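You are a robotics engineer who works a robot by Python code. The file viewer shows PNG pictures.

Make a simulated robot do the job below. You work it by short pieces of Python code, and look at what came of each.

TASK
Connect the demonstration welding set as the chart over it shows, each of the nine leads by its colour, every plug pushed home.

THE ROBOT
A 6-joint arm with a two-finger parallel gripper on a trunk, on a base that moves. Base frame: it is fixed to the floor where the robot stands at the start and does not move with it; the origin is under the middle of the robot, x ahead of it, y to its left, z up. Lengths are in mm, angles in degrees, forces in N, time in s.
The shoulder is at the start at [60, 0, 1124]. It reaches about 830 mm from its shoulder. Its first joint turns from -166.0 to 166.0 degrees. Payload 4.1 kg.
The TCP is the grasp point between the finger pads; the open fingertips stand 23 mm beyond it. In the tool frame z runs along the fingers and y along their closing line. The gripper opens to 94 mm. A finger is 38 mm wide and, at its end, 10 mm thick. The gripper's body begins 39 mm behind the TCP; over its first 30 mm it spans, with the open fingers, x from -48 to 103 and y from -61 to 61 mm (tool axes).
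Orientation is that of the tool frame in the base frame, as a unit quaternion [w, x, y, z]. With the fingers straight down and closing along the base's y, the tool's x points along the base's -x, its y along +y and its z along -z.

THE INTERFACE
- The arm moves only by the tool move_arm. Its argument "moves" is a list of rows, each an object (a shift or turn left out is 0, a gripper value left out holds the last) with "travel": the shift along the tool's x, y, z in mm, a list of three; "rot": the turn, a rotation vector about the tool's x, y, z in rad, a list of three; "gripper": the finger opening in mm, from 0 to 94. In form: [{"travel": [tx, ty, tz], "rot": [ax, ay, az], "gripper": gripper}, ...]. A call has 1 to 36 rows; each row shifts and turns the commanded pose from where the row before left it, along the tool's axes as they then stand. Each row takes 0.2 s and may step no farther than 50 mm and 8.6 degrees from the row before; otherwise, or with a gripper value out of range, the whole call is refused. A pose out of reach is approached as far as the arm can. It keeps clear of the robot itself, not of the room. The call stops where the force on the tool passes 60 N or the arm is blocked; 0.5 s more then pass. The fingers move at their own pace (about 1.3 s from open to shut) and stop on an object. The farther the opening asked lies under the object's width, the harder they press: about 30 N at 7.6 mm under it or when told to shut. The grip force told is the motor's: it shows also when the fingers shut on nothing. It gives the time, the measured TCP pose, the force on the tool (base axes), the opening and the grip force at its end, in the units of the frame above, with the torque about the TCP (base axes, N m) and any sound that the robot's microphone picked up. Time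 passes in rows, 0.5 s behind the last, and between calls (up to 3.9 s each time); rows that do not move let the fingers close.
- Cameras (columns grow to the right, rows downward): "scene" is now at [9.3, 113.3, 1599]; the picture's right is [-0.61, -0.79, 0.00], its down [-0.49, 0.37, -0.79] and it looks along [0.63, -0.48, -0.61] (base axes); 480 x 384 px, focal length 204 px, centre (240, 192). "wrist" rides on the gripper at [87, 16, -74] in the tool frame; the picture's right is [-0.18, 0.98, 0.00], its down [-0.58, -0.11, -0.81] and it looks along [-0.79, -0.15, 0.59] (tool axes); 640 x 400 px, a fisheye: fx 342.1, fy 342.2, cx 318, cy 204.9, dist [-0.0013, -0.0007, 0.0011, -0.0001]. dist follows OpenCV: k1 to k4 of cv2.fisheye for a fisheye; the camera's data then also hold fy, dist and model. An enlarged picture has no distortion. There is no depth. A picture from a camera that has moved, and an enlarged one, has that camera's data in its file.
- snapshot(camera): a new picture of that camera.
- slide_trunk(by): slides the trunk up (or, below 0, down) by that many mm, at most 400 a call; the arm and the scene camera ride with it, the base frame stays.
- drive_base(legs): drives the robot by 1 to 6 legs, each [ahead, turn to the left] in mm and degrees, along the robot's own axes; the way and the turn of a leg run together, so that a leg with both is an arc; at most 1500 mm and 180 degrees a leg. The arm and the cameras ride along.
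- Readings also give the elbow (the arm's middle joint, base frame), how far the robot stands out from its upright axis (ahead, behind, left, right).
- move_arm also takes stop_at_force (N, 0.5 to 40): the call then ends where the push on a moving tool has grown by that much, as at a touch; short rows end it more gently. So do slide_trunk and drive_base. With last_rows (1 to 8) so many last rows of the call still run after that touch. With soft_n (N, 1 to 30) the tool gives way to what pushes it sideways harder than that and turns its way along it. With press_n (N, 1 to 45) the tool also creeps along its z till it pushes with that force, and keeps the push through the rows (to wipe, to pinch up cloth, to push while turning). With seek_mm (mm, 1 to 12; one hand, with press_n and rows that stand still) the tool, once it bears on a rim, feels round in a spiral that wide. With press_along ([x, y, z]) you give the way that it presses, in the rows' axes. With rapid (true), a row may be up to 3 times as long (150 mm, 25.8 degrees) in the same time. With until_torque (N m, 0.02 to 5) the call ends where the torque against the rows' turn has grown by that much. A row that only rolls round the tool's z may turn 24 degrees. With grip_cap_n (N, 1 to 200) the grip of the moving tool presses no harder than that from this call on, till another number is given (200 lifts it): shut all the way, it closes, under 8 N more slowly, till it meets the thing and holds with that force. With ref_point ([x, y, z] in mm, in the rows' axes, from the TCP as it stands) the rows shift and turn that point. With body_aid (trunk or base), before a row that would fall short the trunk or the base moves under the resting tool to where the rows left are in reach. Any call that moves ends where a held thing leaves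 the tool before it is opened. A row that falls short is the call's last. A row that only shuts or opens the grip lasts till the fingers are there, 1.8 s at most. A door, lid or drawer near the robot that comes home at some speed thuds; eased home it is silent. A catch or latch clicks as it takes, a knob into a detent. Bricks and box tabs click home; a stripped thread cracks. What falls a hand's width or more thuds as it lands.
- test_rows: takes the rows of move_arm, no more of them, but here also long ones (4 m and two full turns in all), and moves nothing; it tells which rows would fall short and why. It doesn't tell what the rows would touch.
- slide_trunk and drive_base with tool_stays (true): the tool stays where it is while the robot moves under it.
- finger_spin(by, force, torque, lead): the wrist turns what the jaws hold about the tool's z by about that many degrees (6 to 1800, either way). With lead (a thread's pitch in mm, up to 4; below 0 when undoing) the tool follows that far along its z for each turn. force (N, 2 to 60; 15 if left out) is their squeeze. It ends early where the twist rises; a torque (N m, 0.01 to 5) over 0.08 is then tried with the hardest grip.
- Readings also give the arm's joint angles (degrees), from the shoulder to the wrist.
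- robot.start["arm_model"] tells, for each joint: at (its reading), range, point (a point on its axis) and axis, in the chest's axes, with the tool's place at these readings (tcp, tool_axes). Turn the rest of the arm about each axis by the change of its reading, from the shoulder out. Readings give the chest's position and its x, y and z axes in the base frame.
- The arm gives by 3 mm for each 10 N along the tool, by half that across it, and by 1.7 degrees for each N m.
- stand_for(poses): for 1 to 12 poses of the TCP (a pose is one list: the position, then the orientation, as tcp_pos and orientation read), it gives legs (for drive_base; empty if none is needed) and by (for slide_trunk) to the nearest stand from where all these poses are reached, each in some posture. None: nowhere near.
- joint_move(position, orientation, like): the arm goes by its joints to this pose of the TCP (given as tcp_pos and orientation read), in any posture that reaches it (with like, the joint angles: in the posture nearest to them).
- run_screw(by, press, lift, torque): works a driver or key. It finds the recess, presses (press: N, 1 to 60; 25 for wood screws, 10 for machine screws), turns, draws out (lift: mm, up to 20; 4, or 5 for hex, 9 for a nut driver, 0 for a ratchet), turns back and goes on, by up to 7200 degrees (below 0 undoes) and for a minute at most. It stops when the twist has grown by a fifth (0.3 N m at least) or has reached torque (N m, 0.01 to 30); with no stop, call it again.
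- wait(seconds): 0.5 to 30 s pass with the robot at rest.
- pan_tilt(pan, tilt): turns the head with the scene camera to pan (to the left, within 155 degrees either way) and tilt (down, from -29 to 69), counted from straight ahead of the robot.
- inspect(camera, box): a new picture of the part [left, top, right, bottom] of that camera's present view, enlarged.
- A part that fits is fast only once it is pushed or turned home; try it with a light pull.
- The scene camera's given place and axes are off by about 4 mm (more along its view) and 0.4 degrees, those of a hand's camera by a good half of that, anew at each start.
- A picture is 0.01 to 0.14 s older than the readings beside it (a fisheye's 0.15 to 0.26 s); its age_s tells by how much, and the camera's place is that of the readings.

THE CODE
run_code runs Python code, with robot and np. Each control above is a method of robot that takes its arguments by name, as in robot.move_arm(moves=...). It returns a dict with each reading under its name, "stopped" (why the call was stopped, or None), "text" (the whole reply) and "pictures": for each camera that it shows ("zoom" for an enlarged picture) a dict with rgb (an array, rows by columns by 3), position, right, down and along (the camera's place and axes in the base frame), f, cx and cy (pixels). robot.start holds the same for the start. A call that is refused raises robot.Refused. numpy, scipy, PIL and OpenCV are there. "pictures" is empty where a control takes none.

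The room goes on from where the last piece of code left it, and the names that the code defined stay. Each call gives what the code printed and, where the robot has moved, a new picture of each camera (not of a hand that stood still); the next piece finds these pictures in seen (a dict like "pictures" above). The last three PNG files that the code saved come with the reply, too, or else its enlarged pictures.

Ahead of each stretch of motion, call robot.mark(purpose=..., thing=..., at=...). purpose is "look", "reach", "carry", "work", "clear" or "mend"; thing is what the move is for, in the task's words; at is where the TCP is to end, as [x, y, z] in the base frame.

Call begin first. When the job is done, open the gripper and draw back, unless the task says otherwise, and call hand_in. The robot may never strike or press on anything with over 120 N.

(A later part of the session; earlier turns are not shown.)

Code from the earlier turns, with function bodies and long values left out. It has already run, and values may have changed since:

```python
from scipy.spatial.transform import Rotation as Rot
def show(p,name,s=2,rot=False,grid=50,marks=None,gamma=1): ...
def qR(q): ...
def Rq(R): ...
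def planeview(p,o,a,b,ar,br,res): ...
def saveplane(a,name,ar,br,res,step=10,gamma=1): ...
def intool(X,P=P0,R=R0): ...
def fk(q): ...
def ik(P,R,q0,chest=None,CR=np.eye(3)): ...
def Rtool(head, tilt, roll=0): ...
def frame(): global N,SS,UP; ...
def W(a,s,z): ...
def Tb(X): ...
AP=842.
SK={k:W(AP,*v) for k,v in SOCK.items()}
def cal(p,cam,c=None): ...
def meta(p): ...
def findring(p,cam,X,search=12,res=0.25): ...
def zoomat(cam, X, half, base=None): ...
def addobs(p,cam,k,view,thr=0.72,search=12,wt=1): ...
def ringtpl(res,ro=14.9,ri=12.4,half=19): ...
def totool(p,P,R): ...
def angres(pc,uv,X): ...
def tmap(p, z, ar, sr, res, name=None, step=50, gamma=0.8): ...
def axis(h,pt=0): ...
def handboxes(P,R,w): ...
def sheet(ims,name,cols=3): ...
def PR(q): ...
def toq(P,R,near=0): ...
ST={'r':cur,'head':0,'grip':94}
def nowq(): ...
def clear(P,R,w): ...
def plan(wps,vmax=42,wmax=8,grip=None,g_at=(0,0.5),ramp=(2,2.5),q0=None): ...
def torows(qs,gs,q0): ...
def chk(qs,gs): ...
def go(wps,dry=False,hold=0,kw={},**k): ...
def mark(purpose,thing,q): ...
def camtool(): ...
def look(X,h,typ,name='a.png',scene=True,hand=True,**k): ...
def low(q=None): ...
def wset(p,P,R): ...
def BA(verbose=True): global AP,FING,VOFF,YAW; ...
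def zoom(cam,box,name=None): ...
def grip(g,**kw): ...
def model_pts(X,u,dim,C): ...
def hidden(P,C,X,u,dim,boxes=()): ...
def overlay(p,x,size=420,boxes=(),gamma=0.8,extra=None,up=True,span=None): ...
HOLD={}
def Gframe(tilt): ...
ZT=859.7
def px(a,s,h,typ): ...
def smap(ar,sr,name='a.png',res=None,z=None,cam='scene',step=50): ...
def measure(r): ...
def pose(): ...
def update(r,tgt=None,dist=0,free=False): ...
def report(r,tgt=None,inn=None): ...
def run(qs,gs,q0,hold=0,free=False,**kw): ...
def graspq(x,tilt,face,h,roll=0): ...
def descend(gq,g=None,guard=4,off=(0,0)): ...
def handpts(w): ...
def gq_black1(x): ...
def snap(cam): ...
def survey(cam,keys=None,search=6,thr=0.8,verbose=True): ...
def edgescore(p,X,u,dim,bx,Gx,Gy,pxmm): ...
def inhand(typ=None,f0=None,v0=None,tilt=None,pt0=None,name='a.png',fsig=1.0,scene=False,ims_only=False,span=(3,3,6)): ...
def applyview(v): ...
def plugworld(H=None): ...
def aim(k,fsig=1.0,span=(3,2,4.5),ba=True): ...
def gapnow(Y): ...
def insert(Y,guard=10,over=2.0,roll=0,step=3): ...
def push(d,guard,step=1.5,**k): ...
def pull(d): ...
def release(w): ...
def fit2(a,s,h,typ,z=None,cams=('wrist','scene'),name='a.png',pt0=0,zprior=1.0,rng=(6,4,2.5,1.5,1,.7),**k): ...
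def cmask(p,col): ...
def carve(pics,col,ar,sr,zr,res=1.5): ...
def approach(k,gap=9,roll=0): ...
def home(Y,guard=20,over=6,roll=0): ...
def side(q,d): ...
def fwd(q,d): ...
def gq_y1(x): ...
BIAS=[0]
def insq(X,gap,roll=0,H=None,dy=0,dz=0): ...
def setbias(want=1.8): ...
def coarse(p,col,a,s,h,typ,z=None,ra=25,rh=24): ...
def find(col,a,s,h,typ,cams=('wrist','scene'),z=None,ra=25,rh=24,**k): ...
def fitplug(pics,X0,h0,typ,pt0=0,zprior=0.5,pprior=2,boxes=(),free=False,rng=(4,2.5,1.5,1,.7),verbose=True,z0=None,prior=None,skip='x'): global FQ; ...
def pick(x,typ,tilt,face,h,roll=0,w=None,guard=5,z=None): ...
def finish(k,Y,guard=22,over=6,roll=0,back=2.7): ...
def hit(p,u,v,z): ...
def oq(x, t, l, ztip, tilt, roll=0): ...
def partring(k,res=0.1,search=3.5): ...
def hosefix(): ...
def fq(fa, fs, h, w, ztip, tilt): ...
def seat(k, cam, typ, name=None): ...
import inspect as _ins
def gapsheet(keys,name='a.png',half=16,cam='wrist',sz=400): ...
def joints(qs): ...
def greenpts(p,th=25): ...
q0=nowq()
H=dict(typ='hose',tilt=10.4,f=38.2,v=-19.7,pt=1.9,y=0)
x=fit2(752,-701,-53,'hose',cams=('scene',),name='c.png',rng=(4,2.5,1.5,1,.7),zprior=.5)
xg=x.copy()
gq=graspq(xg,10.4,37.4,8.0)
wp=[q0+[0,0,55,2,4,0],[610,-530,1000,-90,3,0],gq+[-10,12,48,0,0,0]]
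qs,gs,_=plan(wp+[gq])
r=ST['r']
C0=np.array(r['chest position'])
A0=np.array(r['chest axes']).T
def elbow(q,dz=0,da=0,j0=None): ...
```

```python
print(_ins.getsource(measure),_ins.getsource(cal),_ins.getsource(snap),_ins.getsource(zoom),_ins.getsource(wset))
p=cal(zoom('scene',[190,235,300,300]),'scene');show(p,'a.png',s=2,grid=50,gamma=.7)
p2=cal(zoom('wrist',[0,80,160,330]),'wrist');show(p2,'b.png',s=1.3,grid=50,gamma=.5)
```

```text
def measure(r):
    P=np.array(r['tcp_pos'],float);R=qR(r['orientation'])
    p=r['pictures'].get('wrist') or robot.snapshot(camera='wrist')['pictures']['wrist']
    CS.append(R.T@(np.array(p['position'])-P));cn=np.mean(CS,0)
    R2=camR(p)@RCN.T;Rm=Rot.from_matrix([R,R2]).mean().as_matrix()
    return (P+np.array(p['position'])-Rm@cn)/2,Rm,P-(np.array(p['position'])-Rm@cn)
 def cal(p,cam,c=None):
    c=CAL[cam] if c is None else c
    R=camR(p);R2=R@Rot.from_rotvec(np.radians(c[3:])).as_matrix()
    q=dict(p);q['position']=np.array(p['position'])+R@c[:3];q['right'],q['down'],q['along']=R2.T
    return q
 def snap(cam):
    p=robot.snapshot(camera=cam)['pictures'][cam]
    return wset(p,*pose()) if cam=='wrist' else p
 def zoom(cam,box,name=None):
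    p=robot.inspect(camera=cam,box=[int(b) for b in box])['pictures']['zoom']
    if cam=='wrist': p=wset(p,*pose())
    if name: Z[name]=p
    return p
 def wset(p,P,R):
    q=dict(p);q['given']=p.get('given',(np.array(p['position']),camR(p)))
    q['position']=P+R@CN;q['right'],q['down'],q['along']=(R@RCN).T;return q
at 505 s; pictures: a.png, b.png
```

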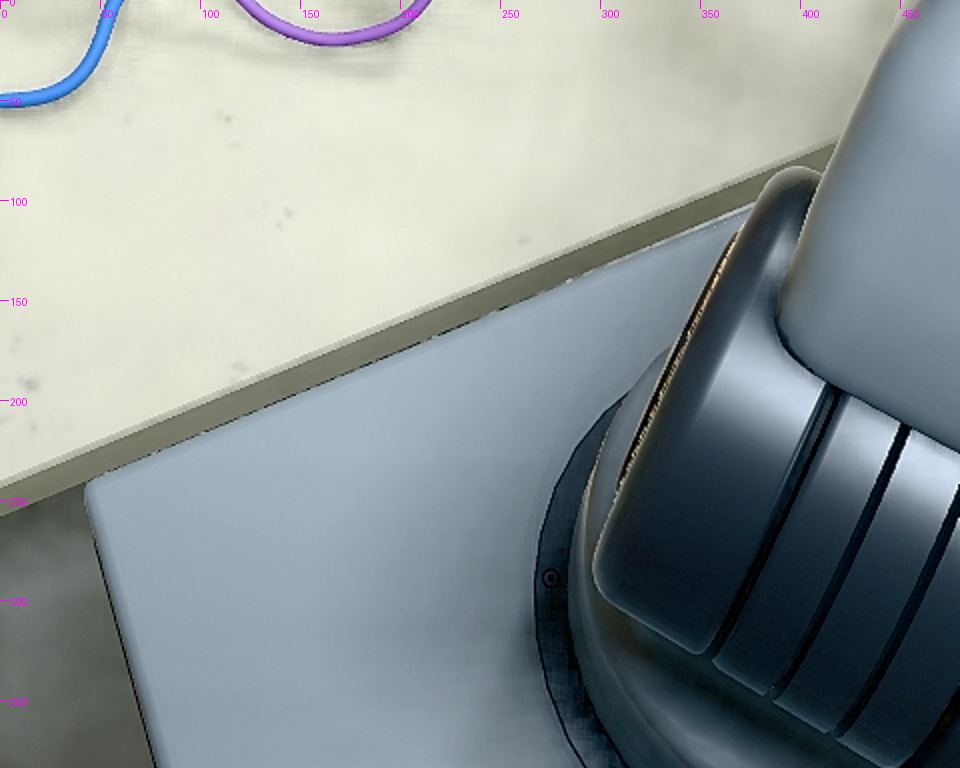

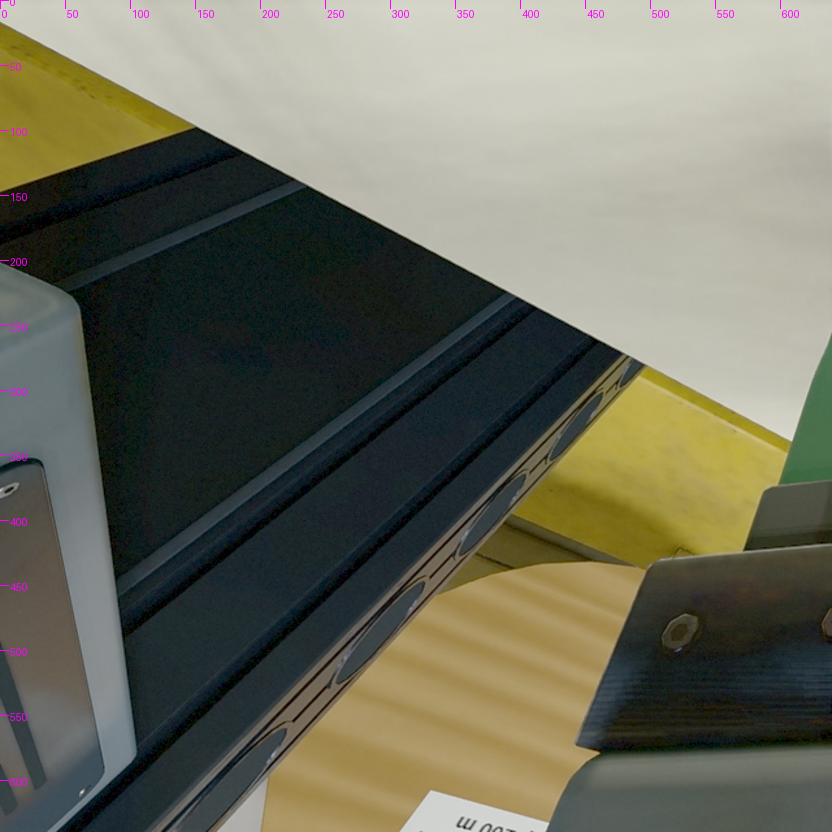

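```python
q0=nowq()
mark('reach','green hose, second plug',gq)
wp=[q0+[0,0,60,0,5,0],[600,-525,1005,-92,3,0],gq+[-26,6,46,0,0,0]]
r=go(wp,grip=24,g_at=(.55,1),vmax=38)
r=robot.drive_base(legs=[[20,0]]);update(r,free=True);report(r);print(r['text'].split('\n')[0:1],r['robot x, y, heading'])
x=fit2(751.2,-697.3,-51,'hose',cams=('wrist',),name='a.png',rng=(4,2.5,1.5,1,.7),zprior=.4)
```

```text
rows 15 min panel gap 99.9 table gap 32.2 ik err 0.0 
 j min [46. 22.  0. 43. -4. 33.  3.] max [ 51.  69.   0. 122.  25.  57.  71.] end [48. 69.  0. 43. -1. 57.  3.]
t 508.3 q [ 701.3 -661.8  930.1  -51.    10.3    0. ] meas-tgt [-0.6  0.8 -1. ] ang [-0.1 -0.1  0. ] F [0.4 0.3 0. ] w 24.1 gf 0.2 
t 509.1 q [ 719.8 -662.6  931.1  -51.2   10.3    0.2]  F [-0.1 -0.2  0.3] w 24.1 gf 0.0 
['clock: 509.1'] [199.9, -194.6, -7.6]
face [ 751.11 -700.03  866.57] head(table) -42.3 pitch 0.1  n 53 med 0.27
at 509 s; pictures: scene, wrist, a.png
```

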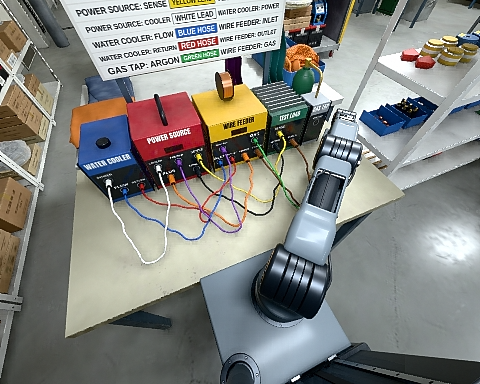

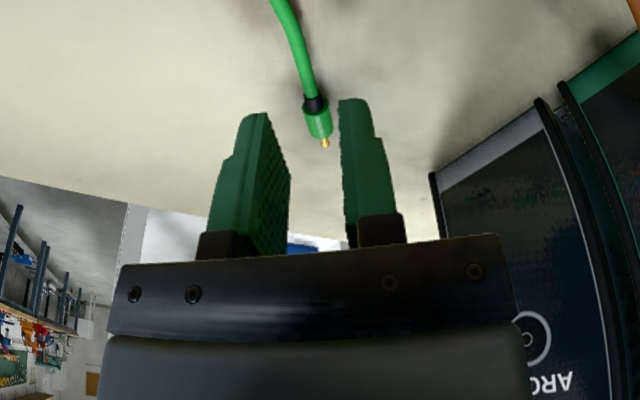

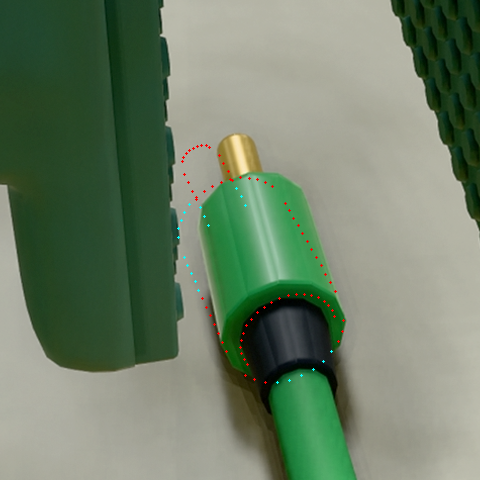

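```python
x=fit2(749.5,-703,-53,'hose',cams=('wrist',),name='a.png',rng=(2.5,1.5,1,.7),zprior=.4)
xg=x.copy();xg[2]=ZT+7*.98
gq=graspq(xg,10.4,37.4,8.0);print(gq.round(1))
qs,gs,q0=plan([gq]);print(joints(qs)[-1].round());print(robot.test_rows(moves=torows(qs,gs,q0))['text'][:500])
survey('wrist'); survey('scene')
```

```text
face [ 749.33 -702.46  866.61] head(table) -51.3 pitch 1.9  n 83 med 0.07
[ 725.9 -673.3  884.6  -51.3   10.4    0. ]
[49. 80.  0. 30. -1. 59.  3.  0.]
every row is in reach
wrist {}
scene {'g_argon': (0.94, [-0.0, -0.2])}
at 509 s; pictures: scene, wrist, a.png
```

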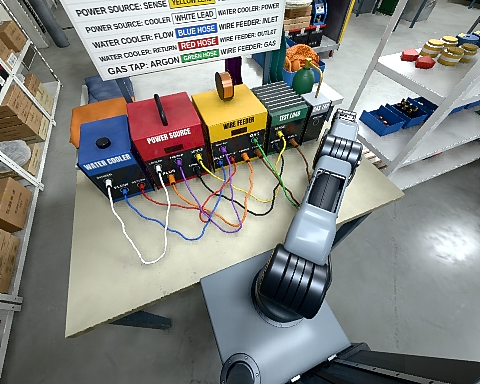

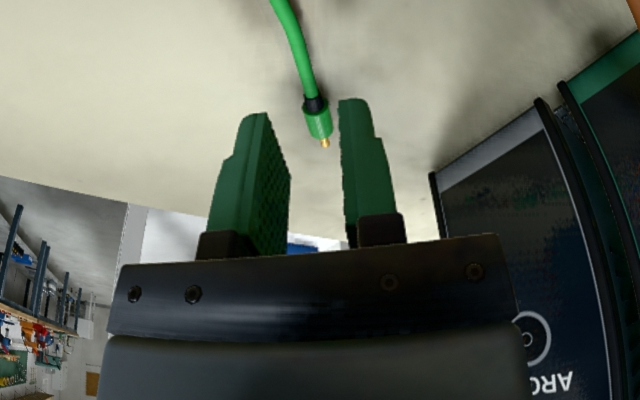

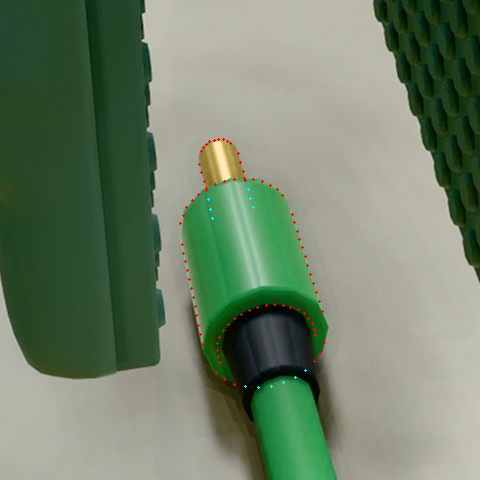

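```python
mark('reach','green hose, second plug',gq)
ok=pick(x,'hose',10.4,37.4,8.0,w=24,guard=6);print(ok)
```

```text
t 511.7 q [ 726.7 -673.4  885.6  -51.2   10.3    0. ] meas-tgt [ 1.5 -0.2  1.8] ang [ 0.  -0.1  0. ] F [-0.9  0.4  4.6] w 24.1 gf 0.0 
t 512.5 q [ 726.7 -673.4  885.6  -51.2   10.3    0. ]  F [-0.4  0.4  5.5] w 12.7 gf 29.8 
    mean force: [-0.36, 0.12, 5.41]
in hand: face f 36.02 y -0.09 v -20.12 pitch 3.6 score 0.83
True
at 513 s; pictures: scene, wrist, a.png
```

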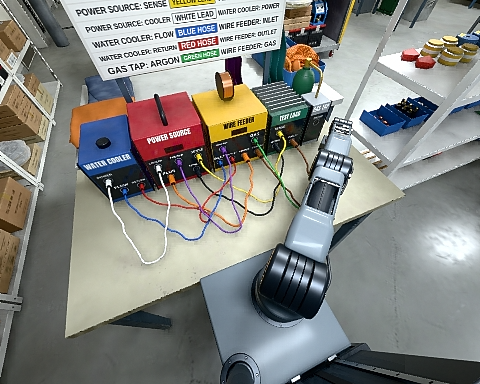

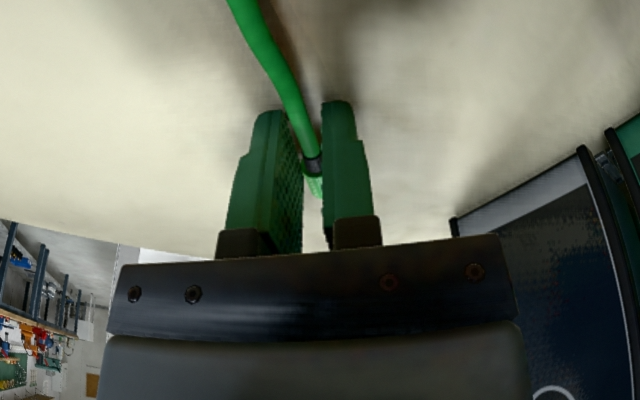

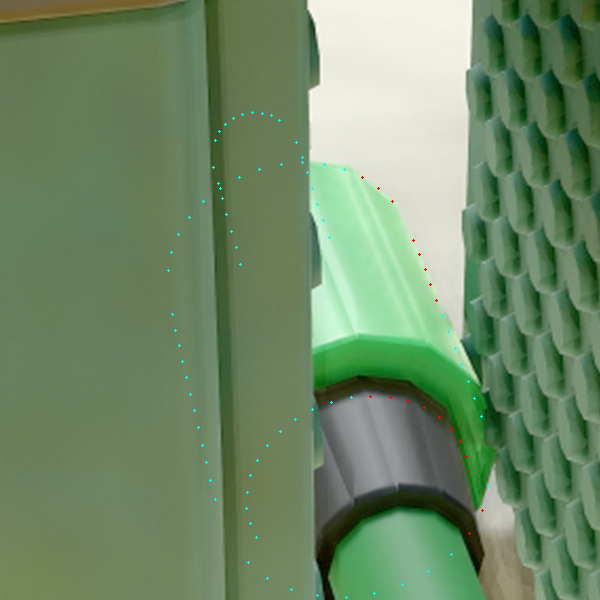

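```python
inhand('hose',38.3,-19.9,10.4,1.5,fsig=.6,span=(1,1,1.5))
HOLD.update(f=38.2,v=-19.8,pt=1.7,y=0.05)
ROLL=-35;BIAS[0]=3.5
qs_=insq(SK['g_argon'],26,ROLL);print(qs_.round(1),clear(*PR(insq(SK['g_argon'],0,ROLL)),12.5))
q0=nowq()
wp=[q0+[-3,4,22,2,0,0],[735,-655,965,-25,11.5,-16],qs_+[-16,0,-3,-2,0,2],qs_]
qs,gs,_=go(wp,dry=True,vmax=26,wmax=6.5);print(np.c_[np.array(qs).round(),joints(qs).round()].astype(int))
qs2=qs+[insq(SK['g_argon'],g,ROLL) for g in (10,-6)]
print(robot.test_rows(moves=torows(qs2,gs+gs[-2:],q0))['text'][:500])
```

```text
in hand: face f 38.10 y -0.23 v -20.93 pitch 4.6 score 0.80
[ 786.5 -651.5 1002.2    0.    12.2  -35. ] (np.float64(2.2491702773213547), np.float64(111.43190909587054))
rows 13 min panel gap 28.2 table gap 7.0 ik err 0.0 
 j min [ 40.  57.   0.  33. -31.  35. -23.] max [49. 78.  0. 60. -0. 59.  2.] end [ 40.  59.   0.  57. -31.  36. -23.]
[[ 725 -672  893  -51   10    0   49   78    0   33    0   59    2    0]
 [ 724 -668  912  -48   10    0   49   74    0   37    0   58    0    0]
 [ 725 -664  930  -43   11   -3   48   71    0   41   -2   58   -4    0]
 [ 728 -661  941  -38   11   -7   47   68    0   44   -6   56   -7    0]
 [ 730 -658  951  -33   11  -10   46   66    0   47   -9   54  -10    0]
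 [ 733 -656  960  -28   11  -14   45   64    0   50  -12   52  -12    0]
 [ 737 -655  969  -23   12  -17   44   62    0   53  -15   49  -15    0]
 [ 741 -654  977  -18   12  -21   43   60    0   55  -18   46  -17    0]
 [ 747 -653  984  -13   12  -25   42   58    0   57  -22   43  -19    0]
 [ 755 -652  991   -8   12  -28   42   57    0   59  -25   39  -21    0]
 [ 766 -652  998   -3   12  -32   41   57    0   60  -28   36  -23    0]
 [ 780 -652 1001   -1   12  -34   40   58    0   58  -30   35  -23    0]
 [ 786 -652 1002    0   12  -35   40   59    0   57  -31   36  -23    0]]
every row is in reach
at 513 s; pictures: scene, wrist, a.png
```

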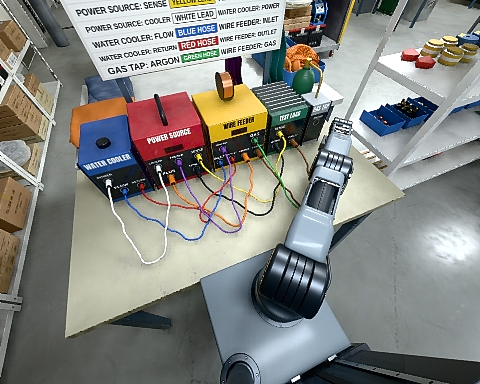

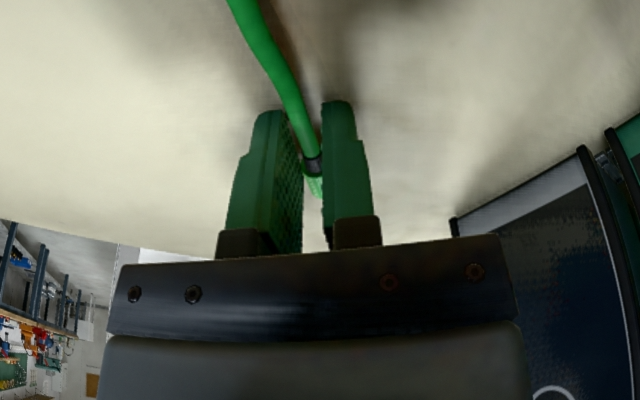

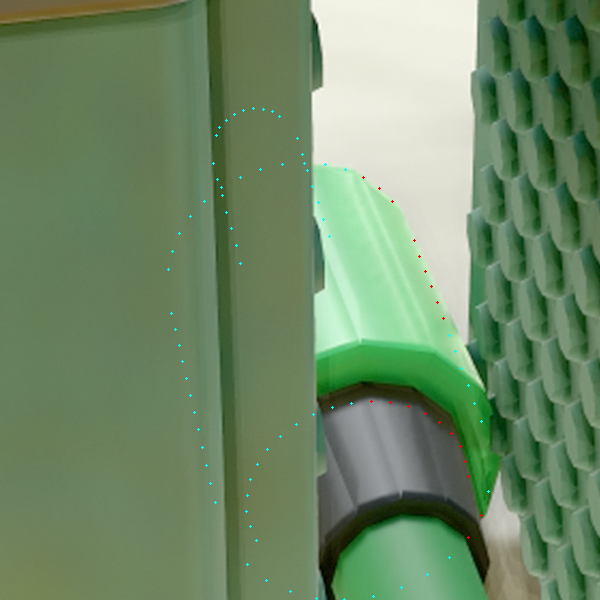

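```python
pa=cal(zoom('wrist',[420,120,640,260]),'wrist');show(pa,'a.png',s=1.7,grid=50,gamma=.55)
pb=cal(zoom('scene',[285,80,335,150]),'scene');show(pb,'b.png',s=2.2,grid=50,gamma=.6)
print(Tb(pa['position']).round(),Tb(pb['position']).round())
```

```text
[ 678. -582.  943.] [ 232.  -29. 1572.]
at 513 s; pictures: a.png, b.png
```

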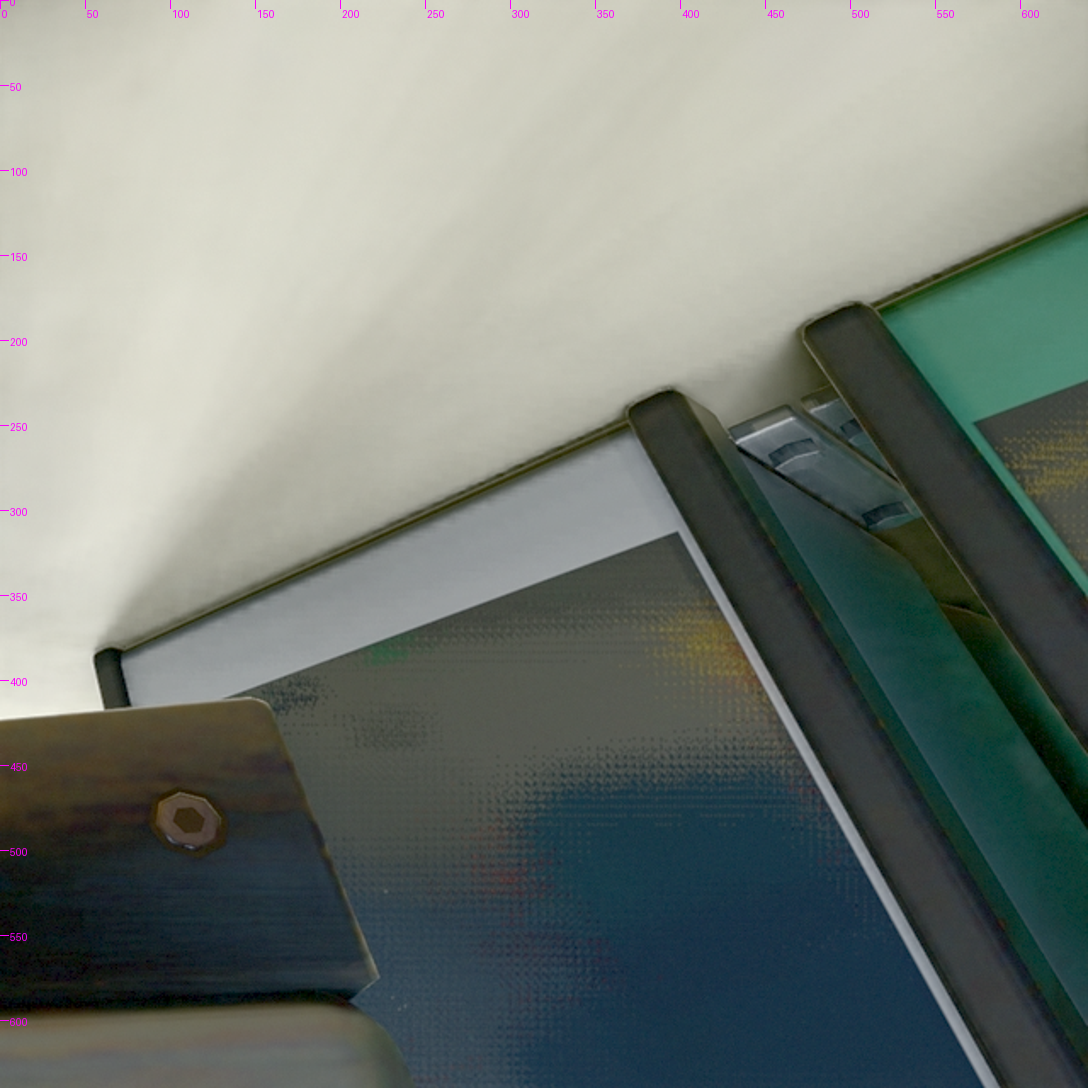

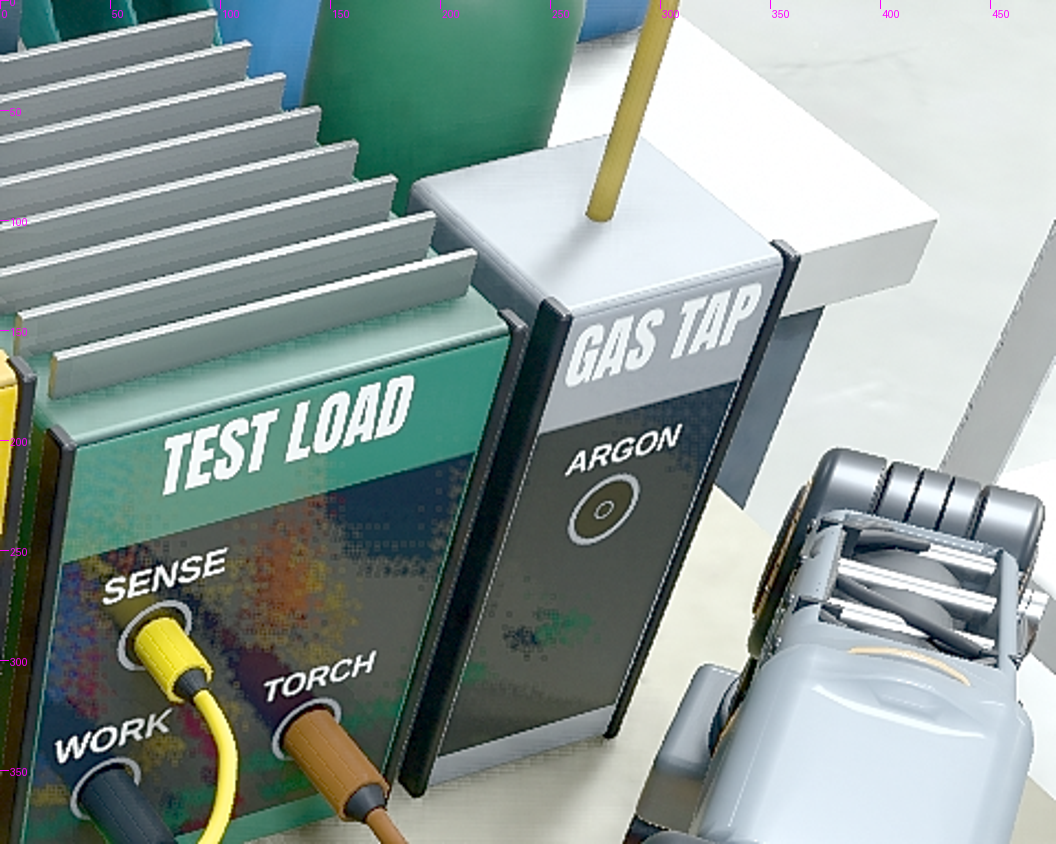

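```python
for nm,uv in dict(trimL1=(374,236),trimL2=(393,228),pan1=(364,246),pan2=(200,323),pan3=(75,381),trimR=(60,382),tl1=(476,189),tl2=(503,177),tlp=(520,177),tlp2=(630,127)).items(): print(nm,np.round(hit(pa,*uv,ZT),1))
def onplane(p,u,v,a):
    d=p['along']+(u-p['cx'])/p['f']*p['right']+(v-p['cy'])/p['f']*p['down'];t=(a-p['position']@N)/(d@N);return Tb(p['position']+t*d).round(1)
for nm,uv in dict(gtop_l=(256,143),gtop_r=(362,115),ttop_r=(237,149)).items(): print(nm,onplane(pb,*uv,AP-2))
for roll in (0,-20,-25,-30,-35,-45):
    P,R=PR(insq(SK['g_argon'],0,roll));Q=np.array([Tb(v) for v in P+handpts(12.5)@R.T]);Q=np.unique(Q.round(1),axis=0);Q=Q[np.argsort(-Q[:,0])][:4]
    print(roll,Q.tolist(),elbow(insq(SK['g_argon'],-5.5,roll),0,19,[36,69,0,38,-35,43,-20]))
```

```text
trimL1 [ 849.5 -615.2  859.7]
trimL2 [ 849.9 -611.7  859.7]
pan1 [ 852.2 -618.2  859.7]
pan2 [ 853.5 -659.8  859.7]
pan3 [ 854.5 -707.1  859.7]
trimR [ 850.  -710.1  859.7]
tl1 [ 849.6 -597.2  859.7]
tl2 [ 849.8 -593.1  859.7]
tlp [ 853.2 -591.4  859.7]
tlp2 [ 853.2 -576.7  859.7]
gtop_l [ 849.3 -610.3 1082.1]
gtop_r [ 849.3 -708.2 1082.4]
ttop_r [ 849.3 -593.5 1081.1]
0 [[849.1, -646.9, 1063.4], [849.1, -676.9, 1063.4], [842.1, -646.9, 1095.7], [842.1, -676.9, 1095.7]] (array([ 45.,  79.,   0.,  13.,   9.,  72., -46.]), np.float64(38.9))
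-20 [[849.1, -621.7, 1053.7], [849.1, -649.9, 1064.0], [842.1, -610.7, 1084.0], [842.1, -638.9, 1094.3]] (array([ 41.,  80.,   0.,  13.,  -7.,  64., -41.]), np.float64(5.0))
-25 [[849.1, -616.1, 1050.0], [849.1, -643.3, 1062.7], [842.1, -602.5, 1079.2], [842.1, -629.7, 1091.9]] (array([ 40.,  74.,   0.,  25., -13.,  56., -38.]), np.float64(0.0))
-30 [[849.1, -610.8, 1045.8], [849.1, -636.8, 1060.8], [842.1, -594.7, 1073.7], [842.1, -620.7, 1088.7]] (array([ 39.,  69.,   0.,  36., -20.,  48., -32.]), np.float64(0.0))
-35 [[849.1, -605.9, 1041.1], [849.1, -630.5, 1058.3], [842.1, -587.4, 1067.5], [842.1, -612.0, 1084.7]] (array([ 38.,  66.,   0.,  43., -28.,  42., -26.]), np.float64(0.0))
-45 [[849.1, -597.4, 1030.6], [849.1, -618.6, 1051.8], [842.1, -574.6, 1053.4], [842.1, -595.8, 1074.6]] (array([ 36.,  63.,   0.,  52., -49.,  35.,  -7.]), np.float64(0.0))
at 513 s; pictures: none, as the robot has not moved
```

```python
HOLD.update(f=38.2,v=-19.8,pt=1.7,y=0.05);HK=dict(HOLD)
ROLL=-34;BIAS[0]=3.5
qs_=insq(SK['g_argon'],25,ROLL);q0=nowq()
wp=[q0+[-3,4,22,2,0,0],[735,-655,965,-25,11.5,-16],qs_+[-16,0,-3,-2,0,2],qs_]
mark('carry','green hose plug to GAS TAP: ARGON',qs_)
r=go(wp,vmax=26,wmax=6.5)
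Y=aim('g_argon',span=(1.5,1.0,1.5));print(Tb(Y),Tb(SK['g_argon']))
```

```text
rows 13 min panel gap 27.2 table gap 6.9 ik err 0.0 
 j min [ 40.  57.   0.  33. -28.  36. -25.] max [49. 78.  0. 59. -0. 59.  2.] end [ 40.  59.   0.  55. -28.  37. -25.]
t 515.6 q [ 788.  -651.1 1001.3    0.    12.   -33.9] meas-tgt [ 1.1  1.6 -2.4] ang [ 0.  -0.2  0.1] F [0.  0.5 0.3] w 12.7 gf 29.7 
wrist {}
in hand: face f 37.66 y -0.23 v -20.78 pitch 1.8 score 0.79
ring fit 0.99 shift (right,down,scale) [ 1.46 -2.05  1.  ] | tip - hole (a,s,z) [-11.12   1.49  -3.62] axis [1.9 2.8] AP 851.3
[ 851.28 -663.29  989.37] [ 851.28 -661.83  987.32]
at 516 s; pictures: scene, wrist, a.png
```

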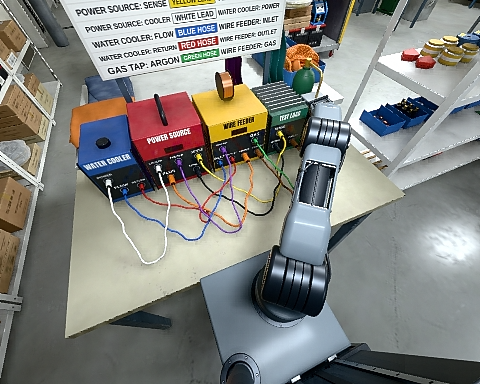

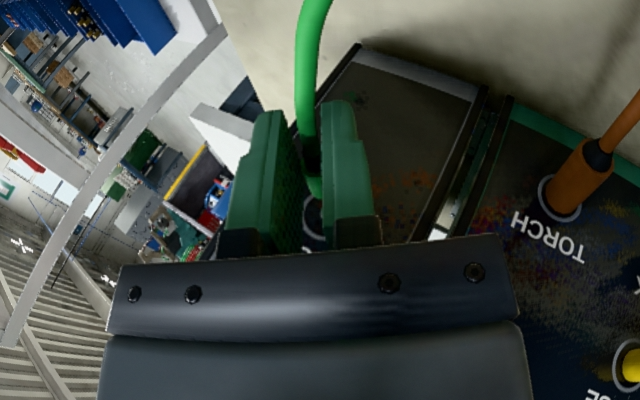

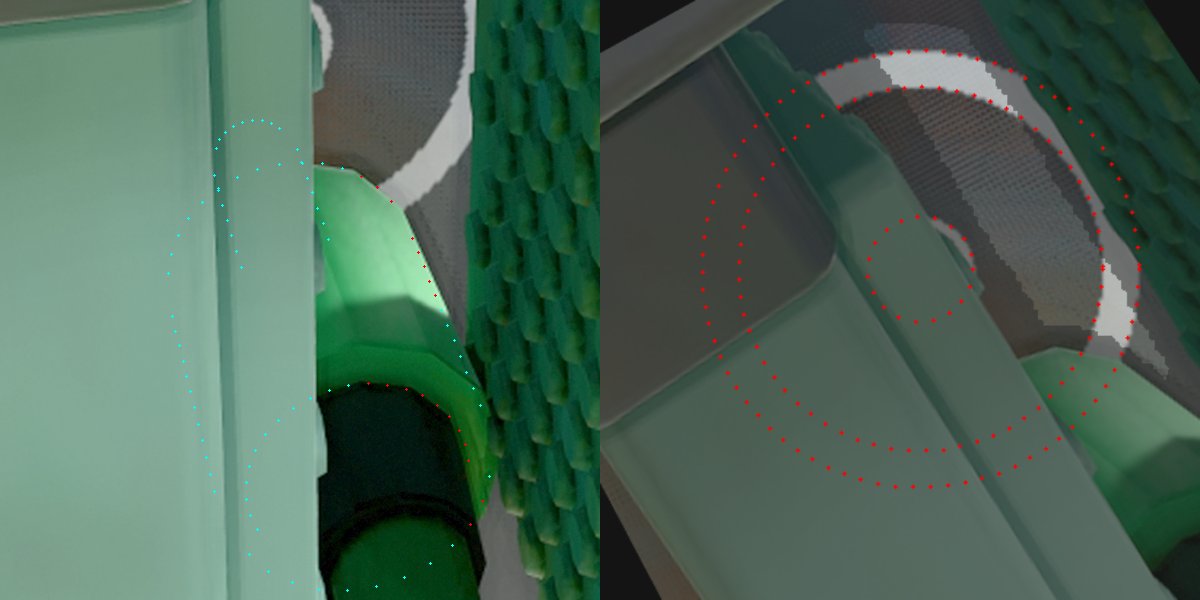

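```python
HOLD.update(f=36.4,v=-20.15,pt=1.8,y=-0.1);H1=dict(HOLD);BIAS[0]=3.5
def Hp(w,d=3.0):
    H=dict(H1);H['pt']=H1['pt']-d*w;H['v']=H1['v']-np.radians(d*w)*(H1['f']-20);return H
q0=nowq();l=14;g0=gapnow(Y)[0];print(gapnow(Y))
gaps=list(np.linspace(g0,l+1.5,5)[1:])+[l-.7,l-3,8,5,2,-1,-3.5,-5.5]
ws=[0]*6+[.3,.65,1,1,1,1]
qs=[insq(Y,g,ROLL,H=Hp(w)) for g,w in zip(gaps,ws)]
e=q0-insq(Y,g0,ROLL,H=H1);e[0]=0
for i in range(3): qs[i]=qs[i]+e*(1-(i+1)/3)
print(np.array(qs).round(1));print('clear at home',clear(*PR(insq(Y,0,ROLL,H=Hp(1))),12.6)[0],'at gap 5',clear(*PR(insq(Y,5,ROLL,H=Hp(.65))),12.6)[0])
mark('work','green hose plug at GAS TAP: ARGON',insq(Y,0,ROLL,H=Hp(1)))
r=run(qs,[ST['grip']]*len(qs),q0,stop_at_force=20,free=True)
HOLD.update(Hp(1));print('gap',gapnow(Y),'torque',r['torque'])
p=zoomat('wrist',Y-N*4,18);show(p,'a.png',s=1.2,grid=0,rot=True,gamma=.55)
```

```text
[26.37 -1.46  3.89]
[[ 790.7 -651.7 1002.4    0.    12.   -34. ]
 [ 793.4 -652.3 1003.6    0.    12.1  -34. ]
 [ 796.1 -652.8 1004.7    0.    12.1  -34. ]
 [ 798.8 -652.8 1004.7    0.    12.1  -34. ]
 [ 801.  -652.8 1004.7    0.    12.1  -34. ]
 [ 803.3 -652.8 1004.7    0.    12.1  -34. ]
 [ 806.  -653.  1004.4    0.    13.   -34. ]
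 [ 808.7 -653.2 1004.1    0.    14.1  -34. ]
 [ 811.3 -653.5 1003.8    0.    15.1  -34. ]
 [ 814.3 -653.5 1003.8    0.    15.1  -34. ]
 [ 816.8 -653.5 1003.8    0.    15.1  -34. ]
 [ 818.8 -653.5 1003.8    0.    15.1  -34. ]]
clear at home 4.4281917719613375 at gap 5 7.983225326477964
t 519.2 q [ 812.3 -653.  1001.7    0.3   14.2  -34. ] meas-tgt [0. 0. 0.] ang [ 0.3 -0.9  0. ] F [-14.8   1.8  -1.1] w 12.7 gf 30.3 
gap [ 1.18 -0.06  3.06] torque [0.1, 0.33, -0.14]
at 519 s; pictures: scene, wrist, a.png
```

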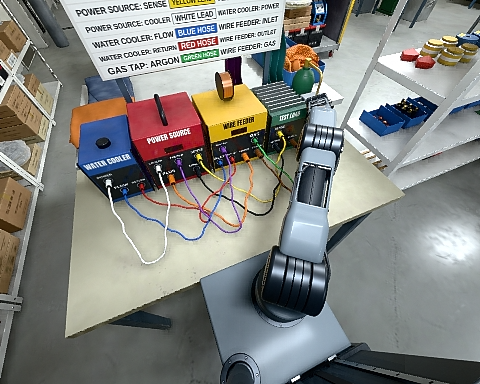

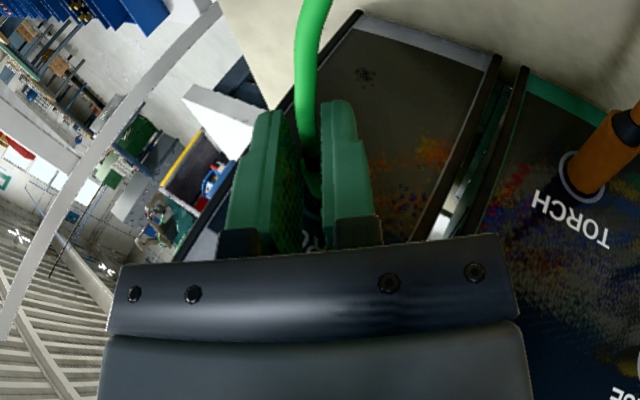

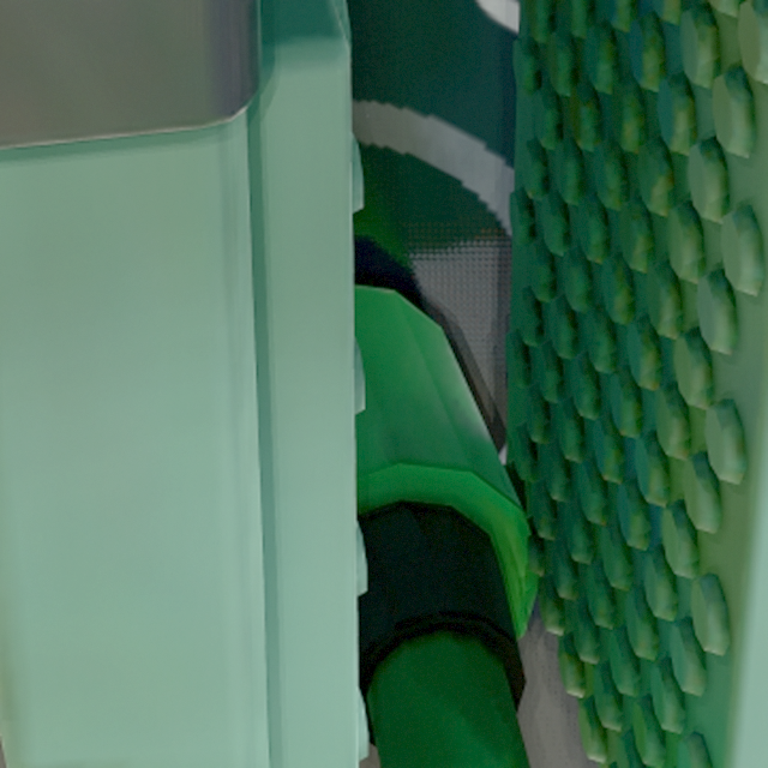

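```python
r=push(3,12);update(r,free=True);print(nowq().round(1),gapnow(Y),r['torque'])
p=zoomat('wrist',Y-N*4,18);show(p,'a.png',s=1.2,grid=0,rot=True,gamma=.55)
```

```text
t 520.2 q [ 815.4 -652.7 1001.8    0.4   14.2  -34. ] meas-tgt [0.2 0.4 0.2] ang [ 0.  0. -0.] F [-18.    3.7   2.4] w 12.7 gf 30.4 
[ 815.5 -652.5 1001.9    0.4   14.3  -34. ] [-2.05 -0.61  2.78] [0.12, 0.25, -0.11]
at 520 s; pictures: scene, wrist, a.png
```

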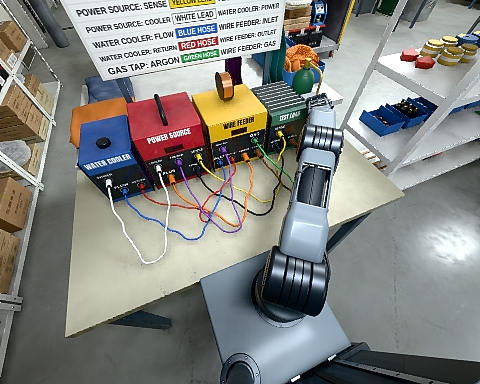

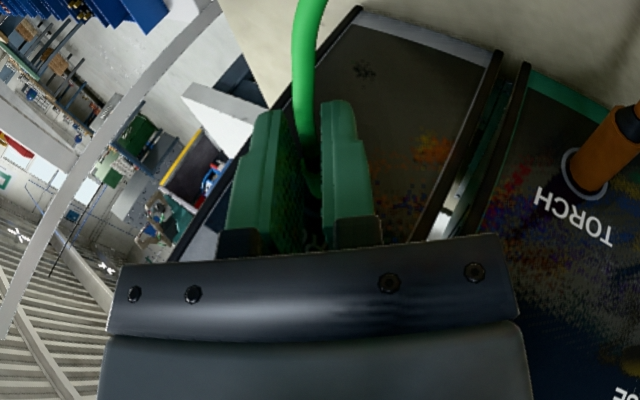

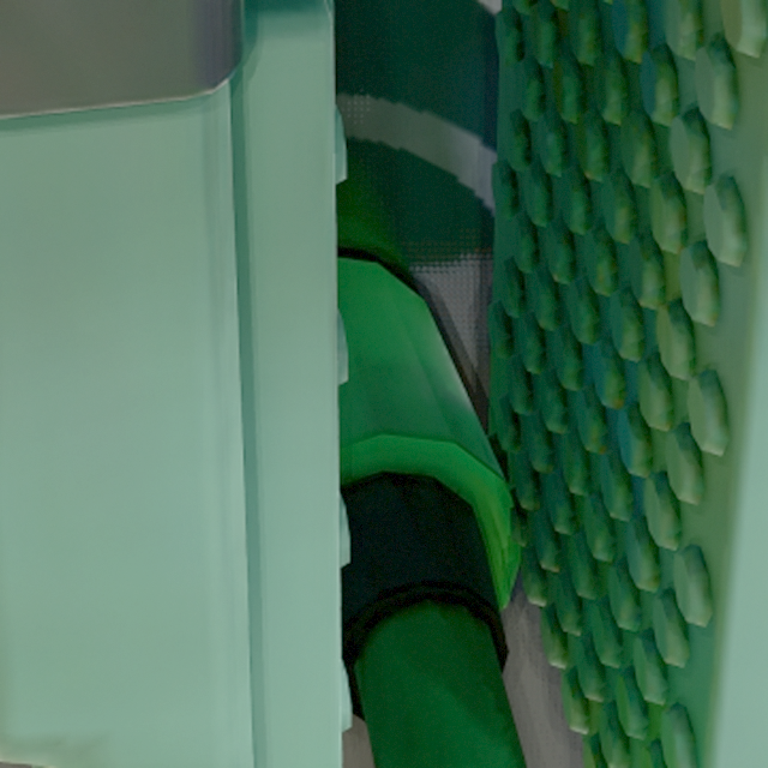

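```python
print('model clearance to panel',clear(*pose(),12.7)[0])
p=zoomat('scene',W(845,-615,1045),60);show(p,'a.png',s=2,grid=0,gamma=.7)
```

```text
model clearance to panel 1.538717000633028
at 520 s; pictures: a.png
```

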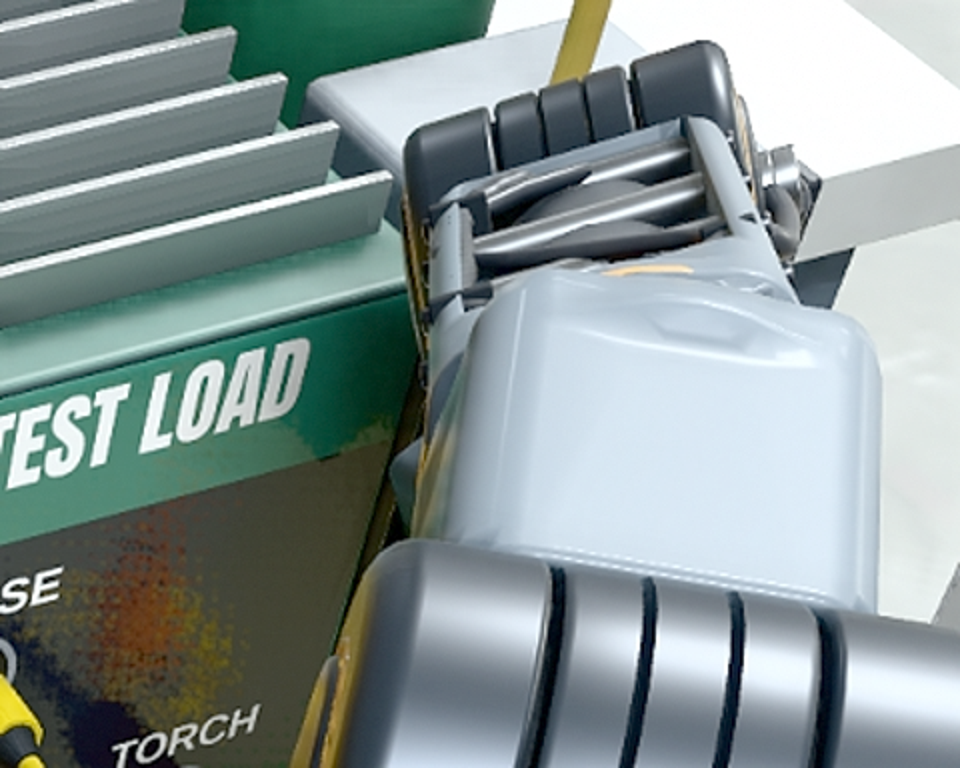

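```python
q0=nowq();d=np.array([2.2,.6,.9,0,.6,0])
r=run([q0+d*.5,q0+d,q0+d],[ST['grip']]*3,q0,stop_at_force=9,free=True);print(r['torque'],gapnow(Y))
p=zoomat('wrist',Y-N*4,18);show(p,'a.png',s=1.2,grid=0,rot=True,gamma=.55)
```

```text
t 521.0 q [ 815.  -652.3 1001.7    0.    14.7  -33.6] meas-tgt [0. 0. 0.] ang [-0.4 -0.2  0.4] F [-20.2   6.2   0.7] w 12.7 gf 29.5 
[0.08, 0.36, -0.08] [-1.58 -0.8   2.72]
at 521 s; pictures: scene, wrist, a.png
```

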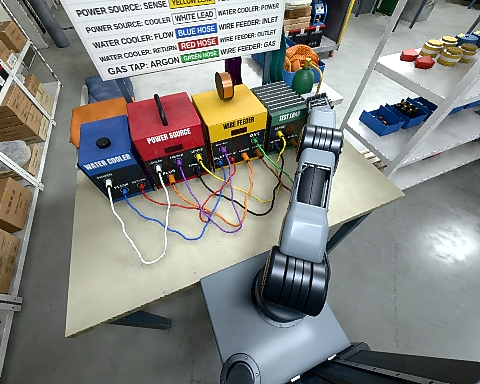

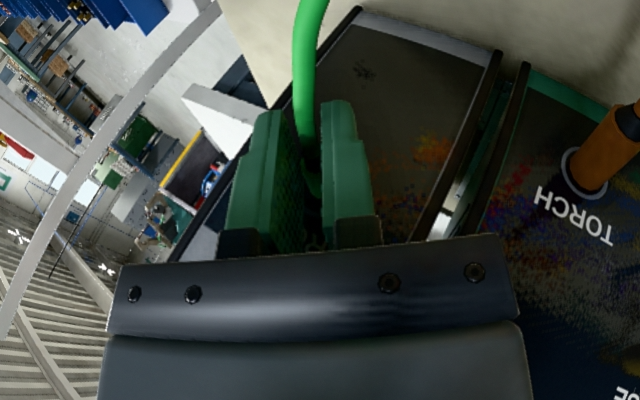

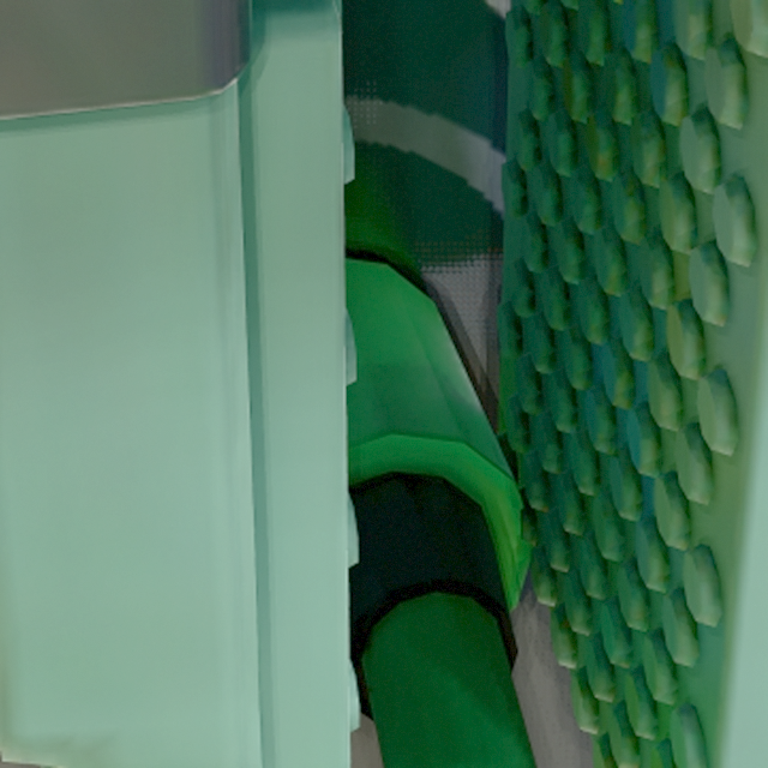

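```python
a0=nowq()[0]
r=pull(10.8);print('moved',nowq()[0]-a0,gapnow(Y),r['torque'])
p=zoomat('wrist',Y-N*4,18);show(p,'a.png',s=1.2,grid=0,rot=True,gamma=.55)
```

```text
t 522.1 q [ 814.9 -652.5 1001.1    0.1   15.7  -34. ] meas-tgt [0. 0. 0.] ang [ 0.1  0.9 -0.4] F [ 1.8 -1.8 -1.4] w 12.6 gf 30.2 
    mean force: [1.86, -2.13, -1.09]
moved -0.05757313487845295 [-1.83 -0.97  2.77] [0.0, 0.06, -0.09]
at 522 s; pictures: scene, wrist, a.png
```

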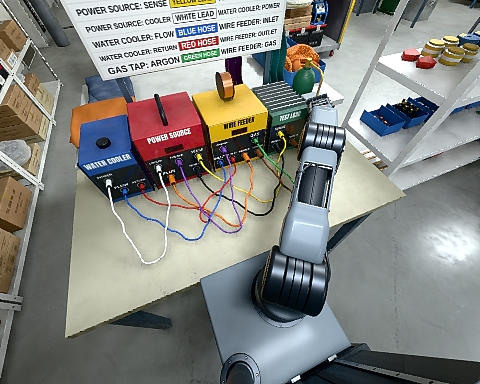

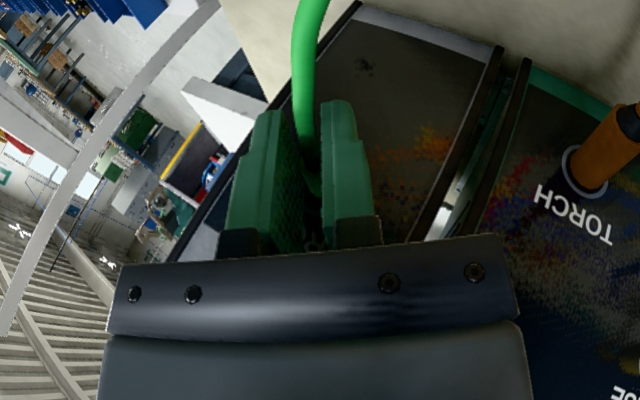

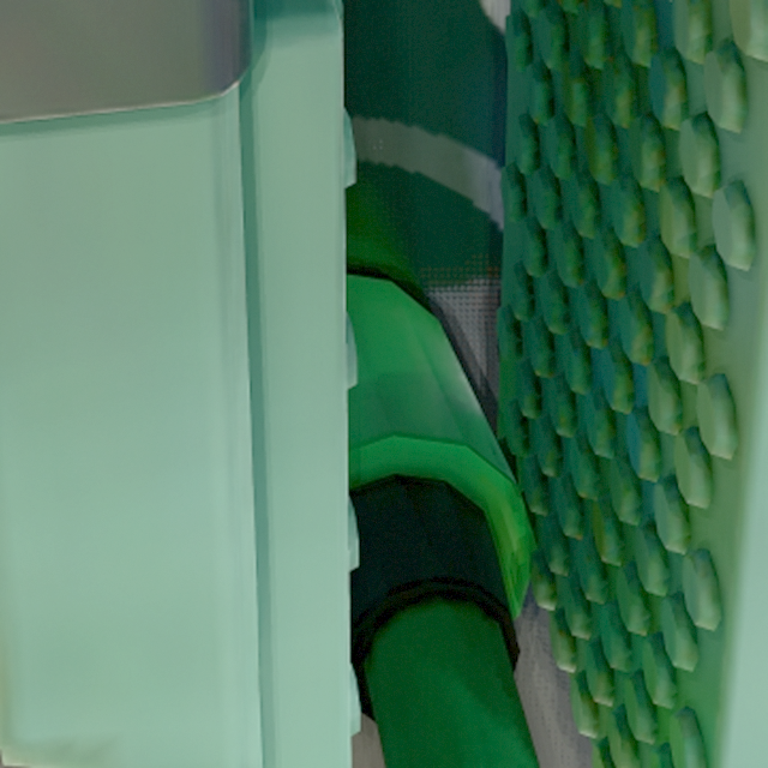

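```python
a0=nowq()[0]
r=pull(1.8);print('moved',nowq()[0]-a0,gapnow(Y),r['torque'])
p=zoomat('wrist',Y-N*4,18);show(p,'a.png',s=1.2,grid=0,rot=True,gamma=.55)
```

```text
t 523.2 q [ 814.4 -652.  1001.8    0.1   16.1  -34.2] meas-tgt [0. 0. 0.] ang [-0.   0.4 -0.2] F [ 6.5 -1.  -0.8] w 12.6 gf 29.7 
    mean force: [6.71, -2.86, -1.83]
moved -0.5037994186134256 [-1.44 -1.55  1.82] [0.0, -0.02, -0.05]
at 523 s; pictures: scene, wrist, a.png
```

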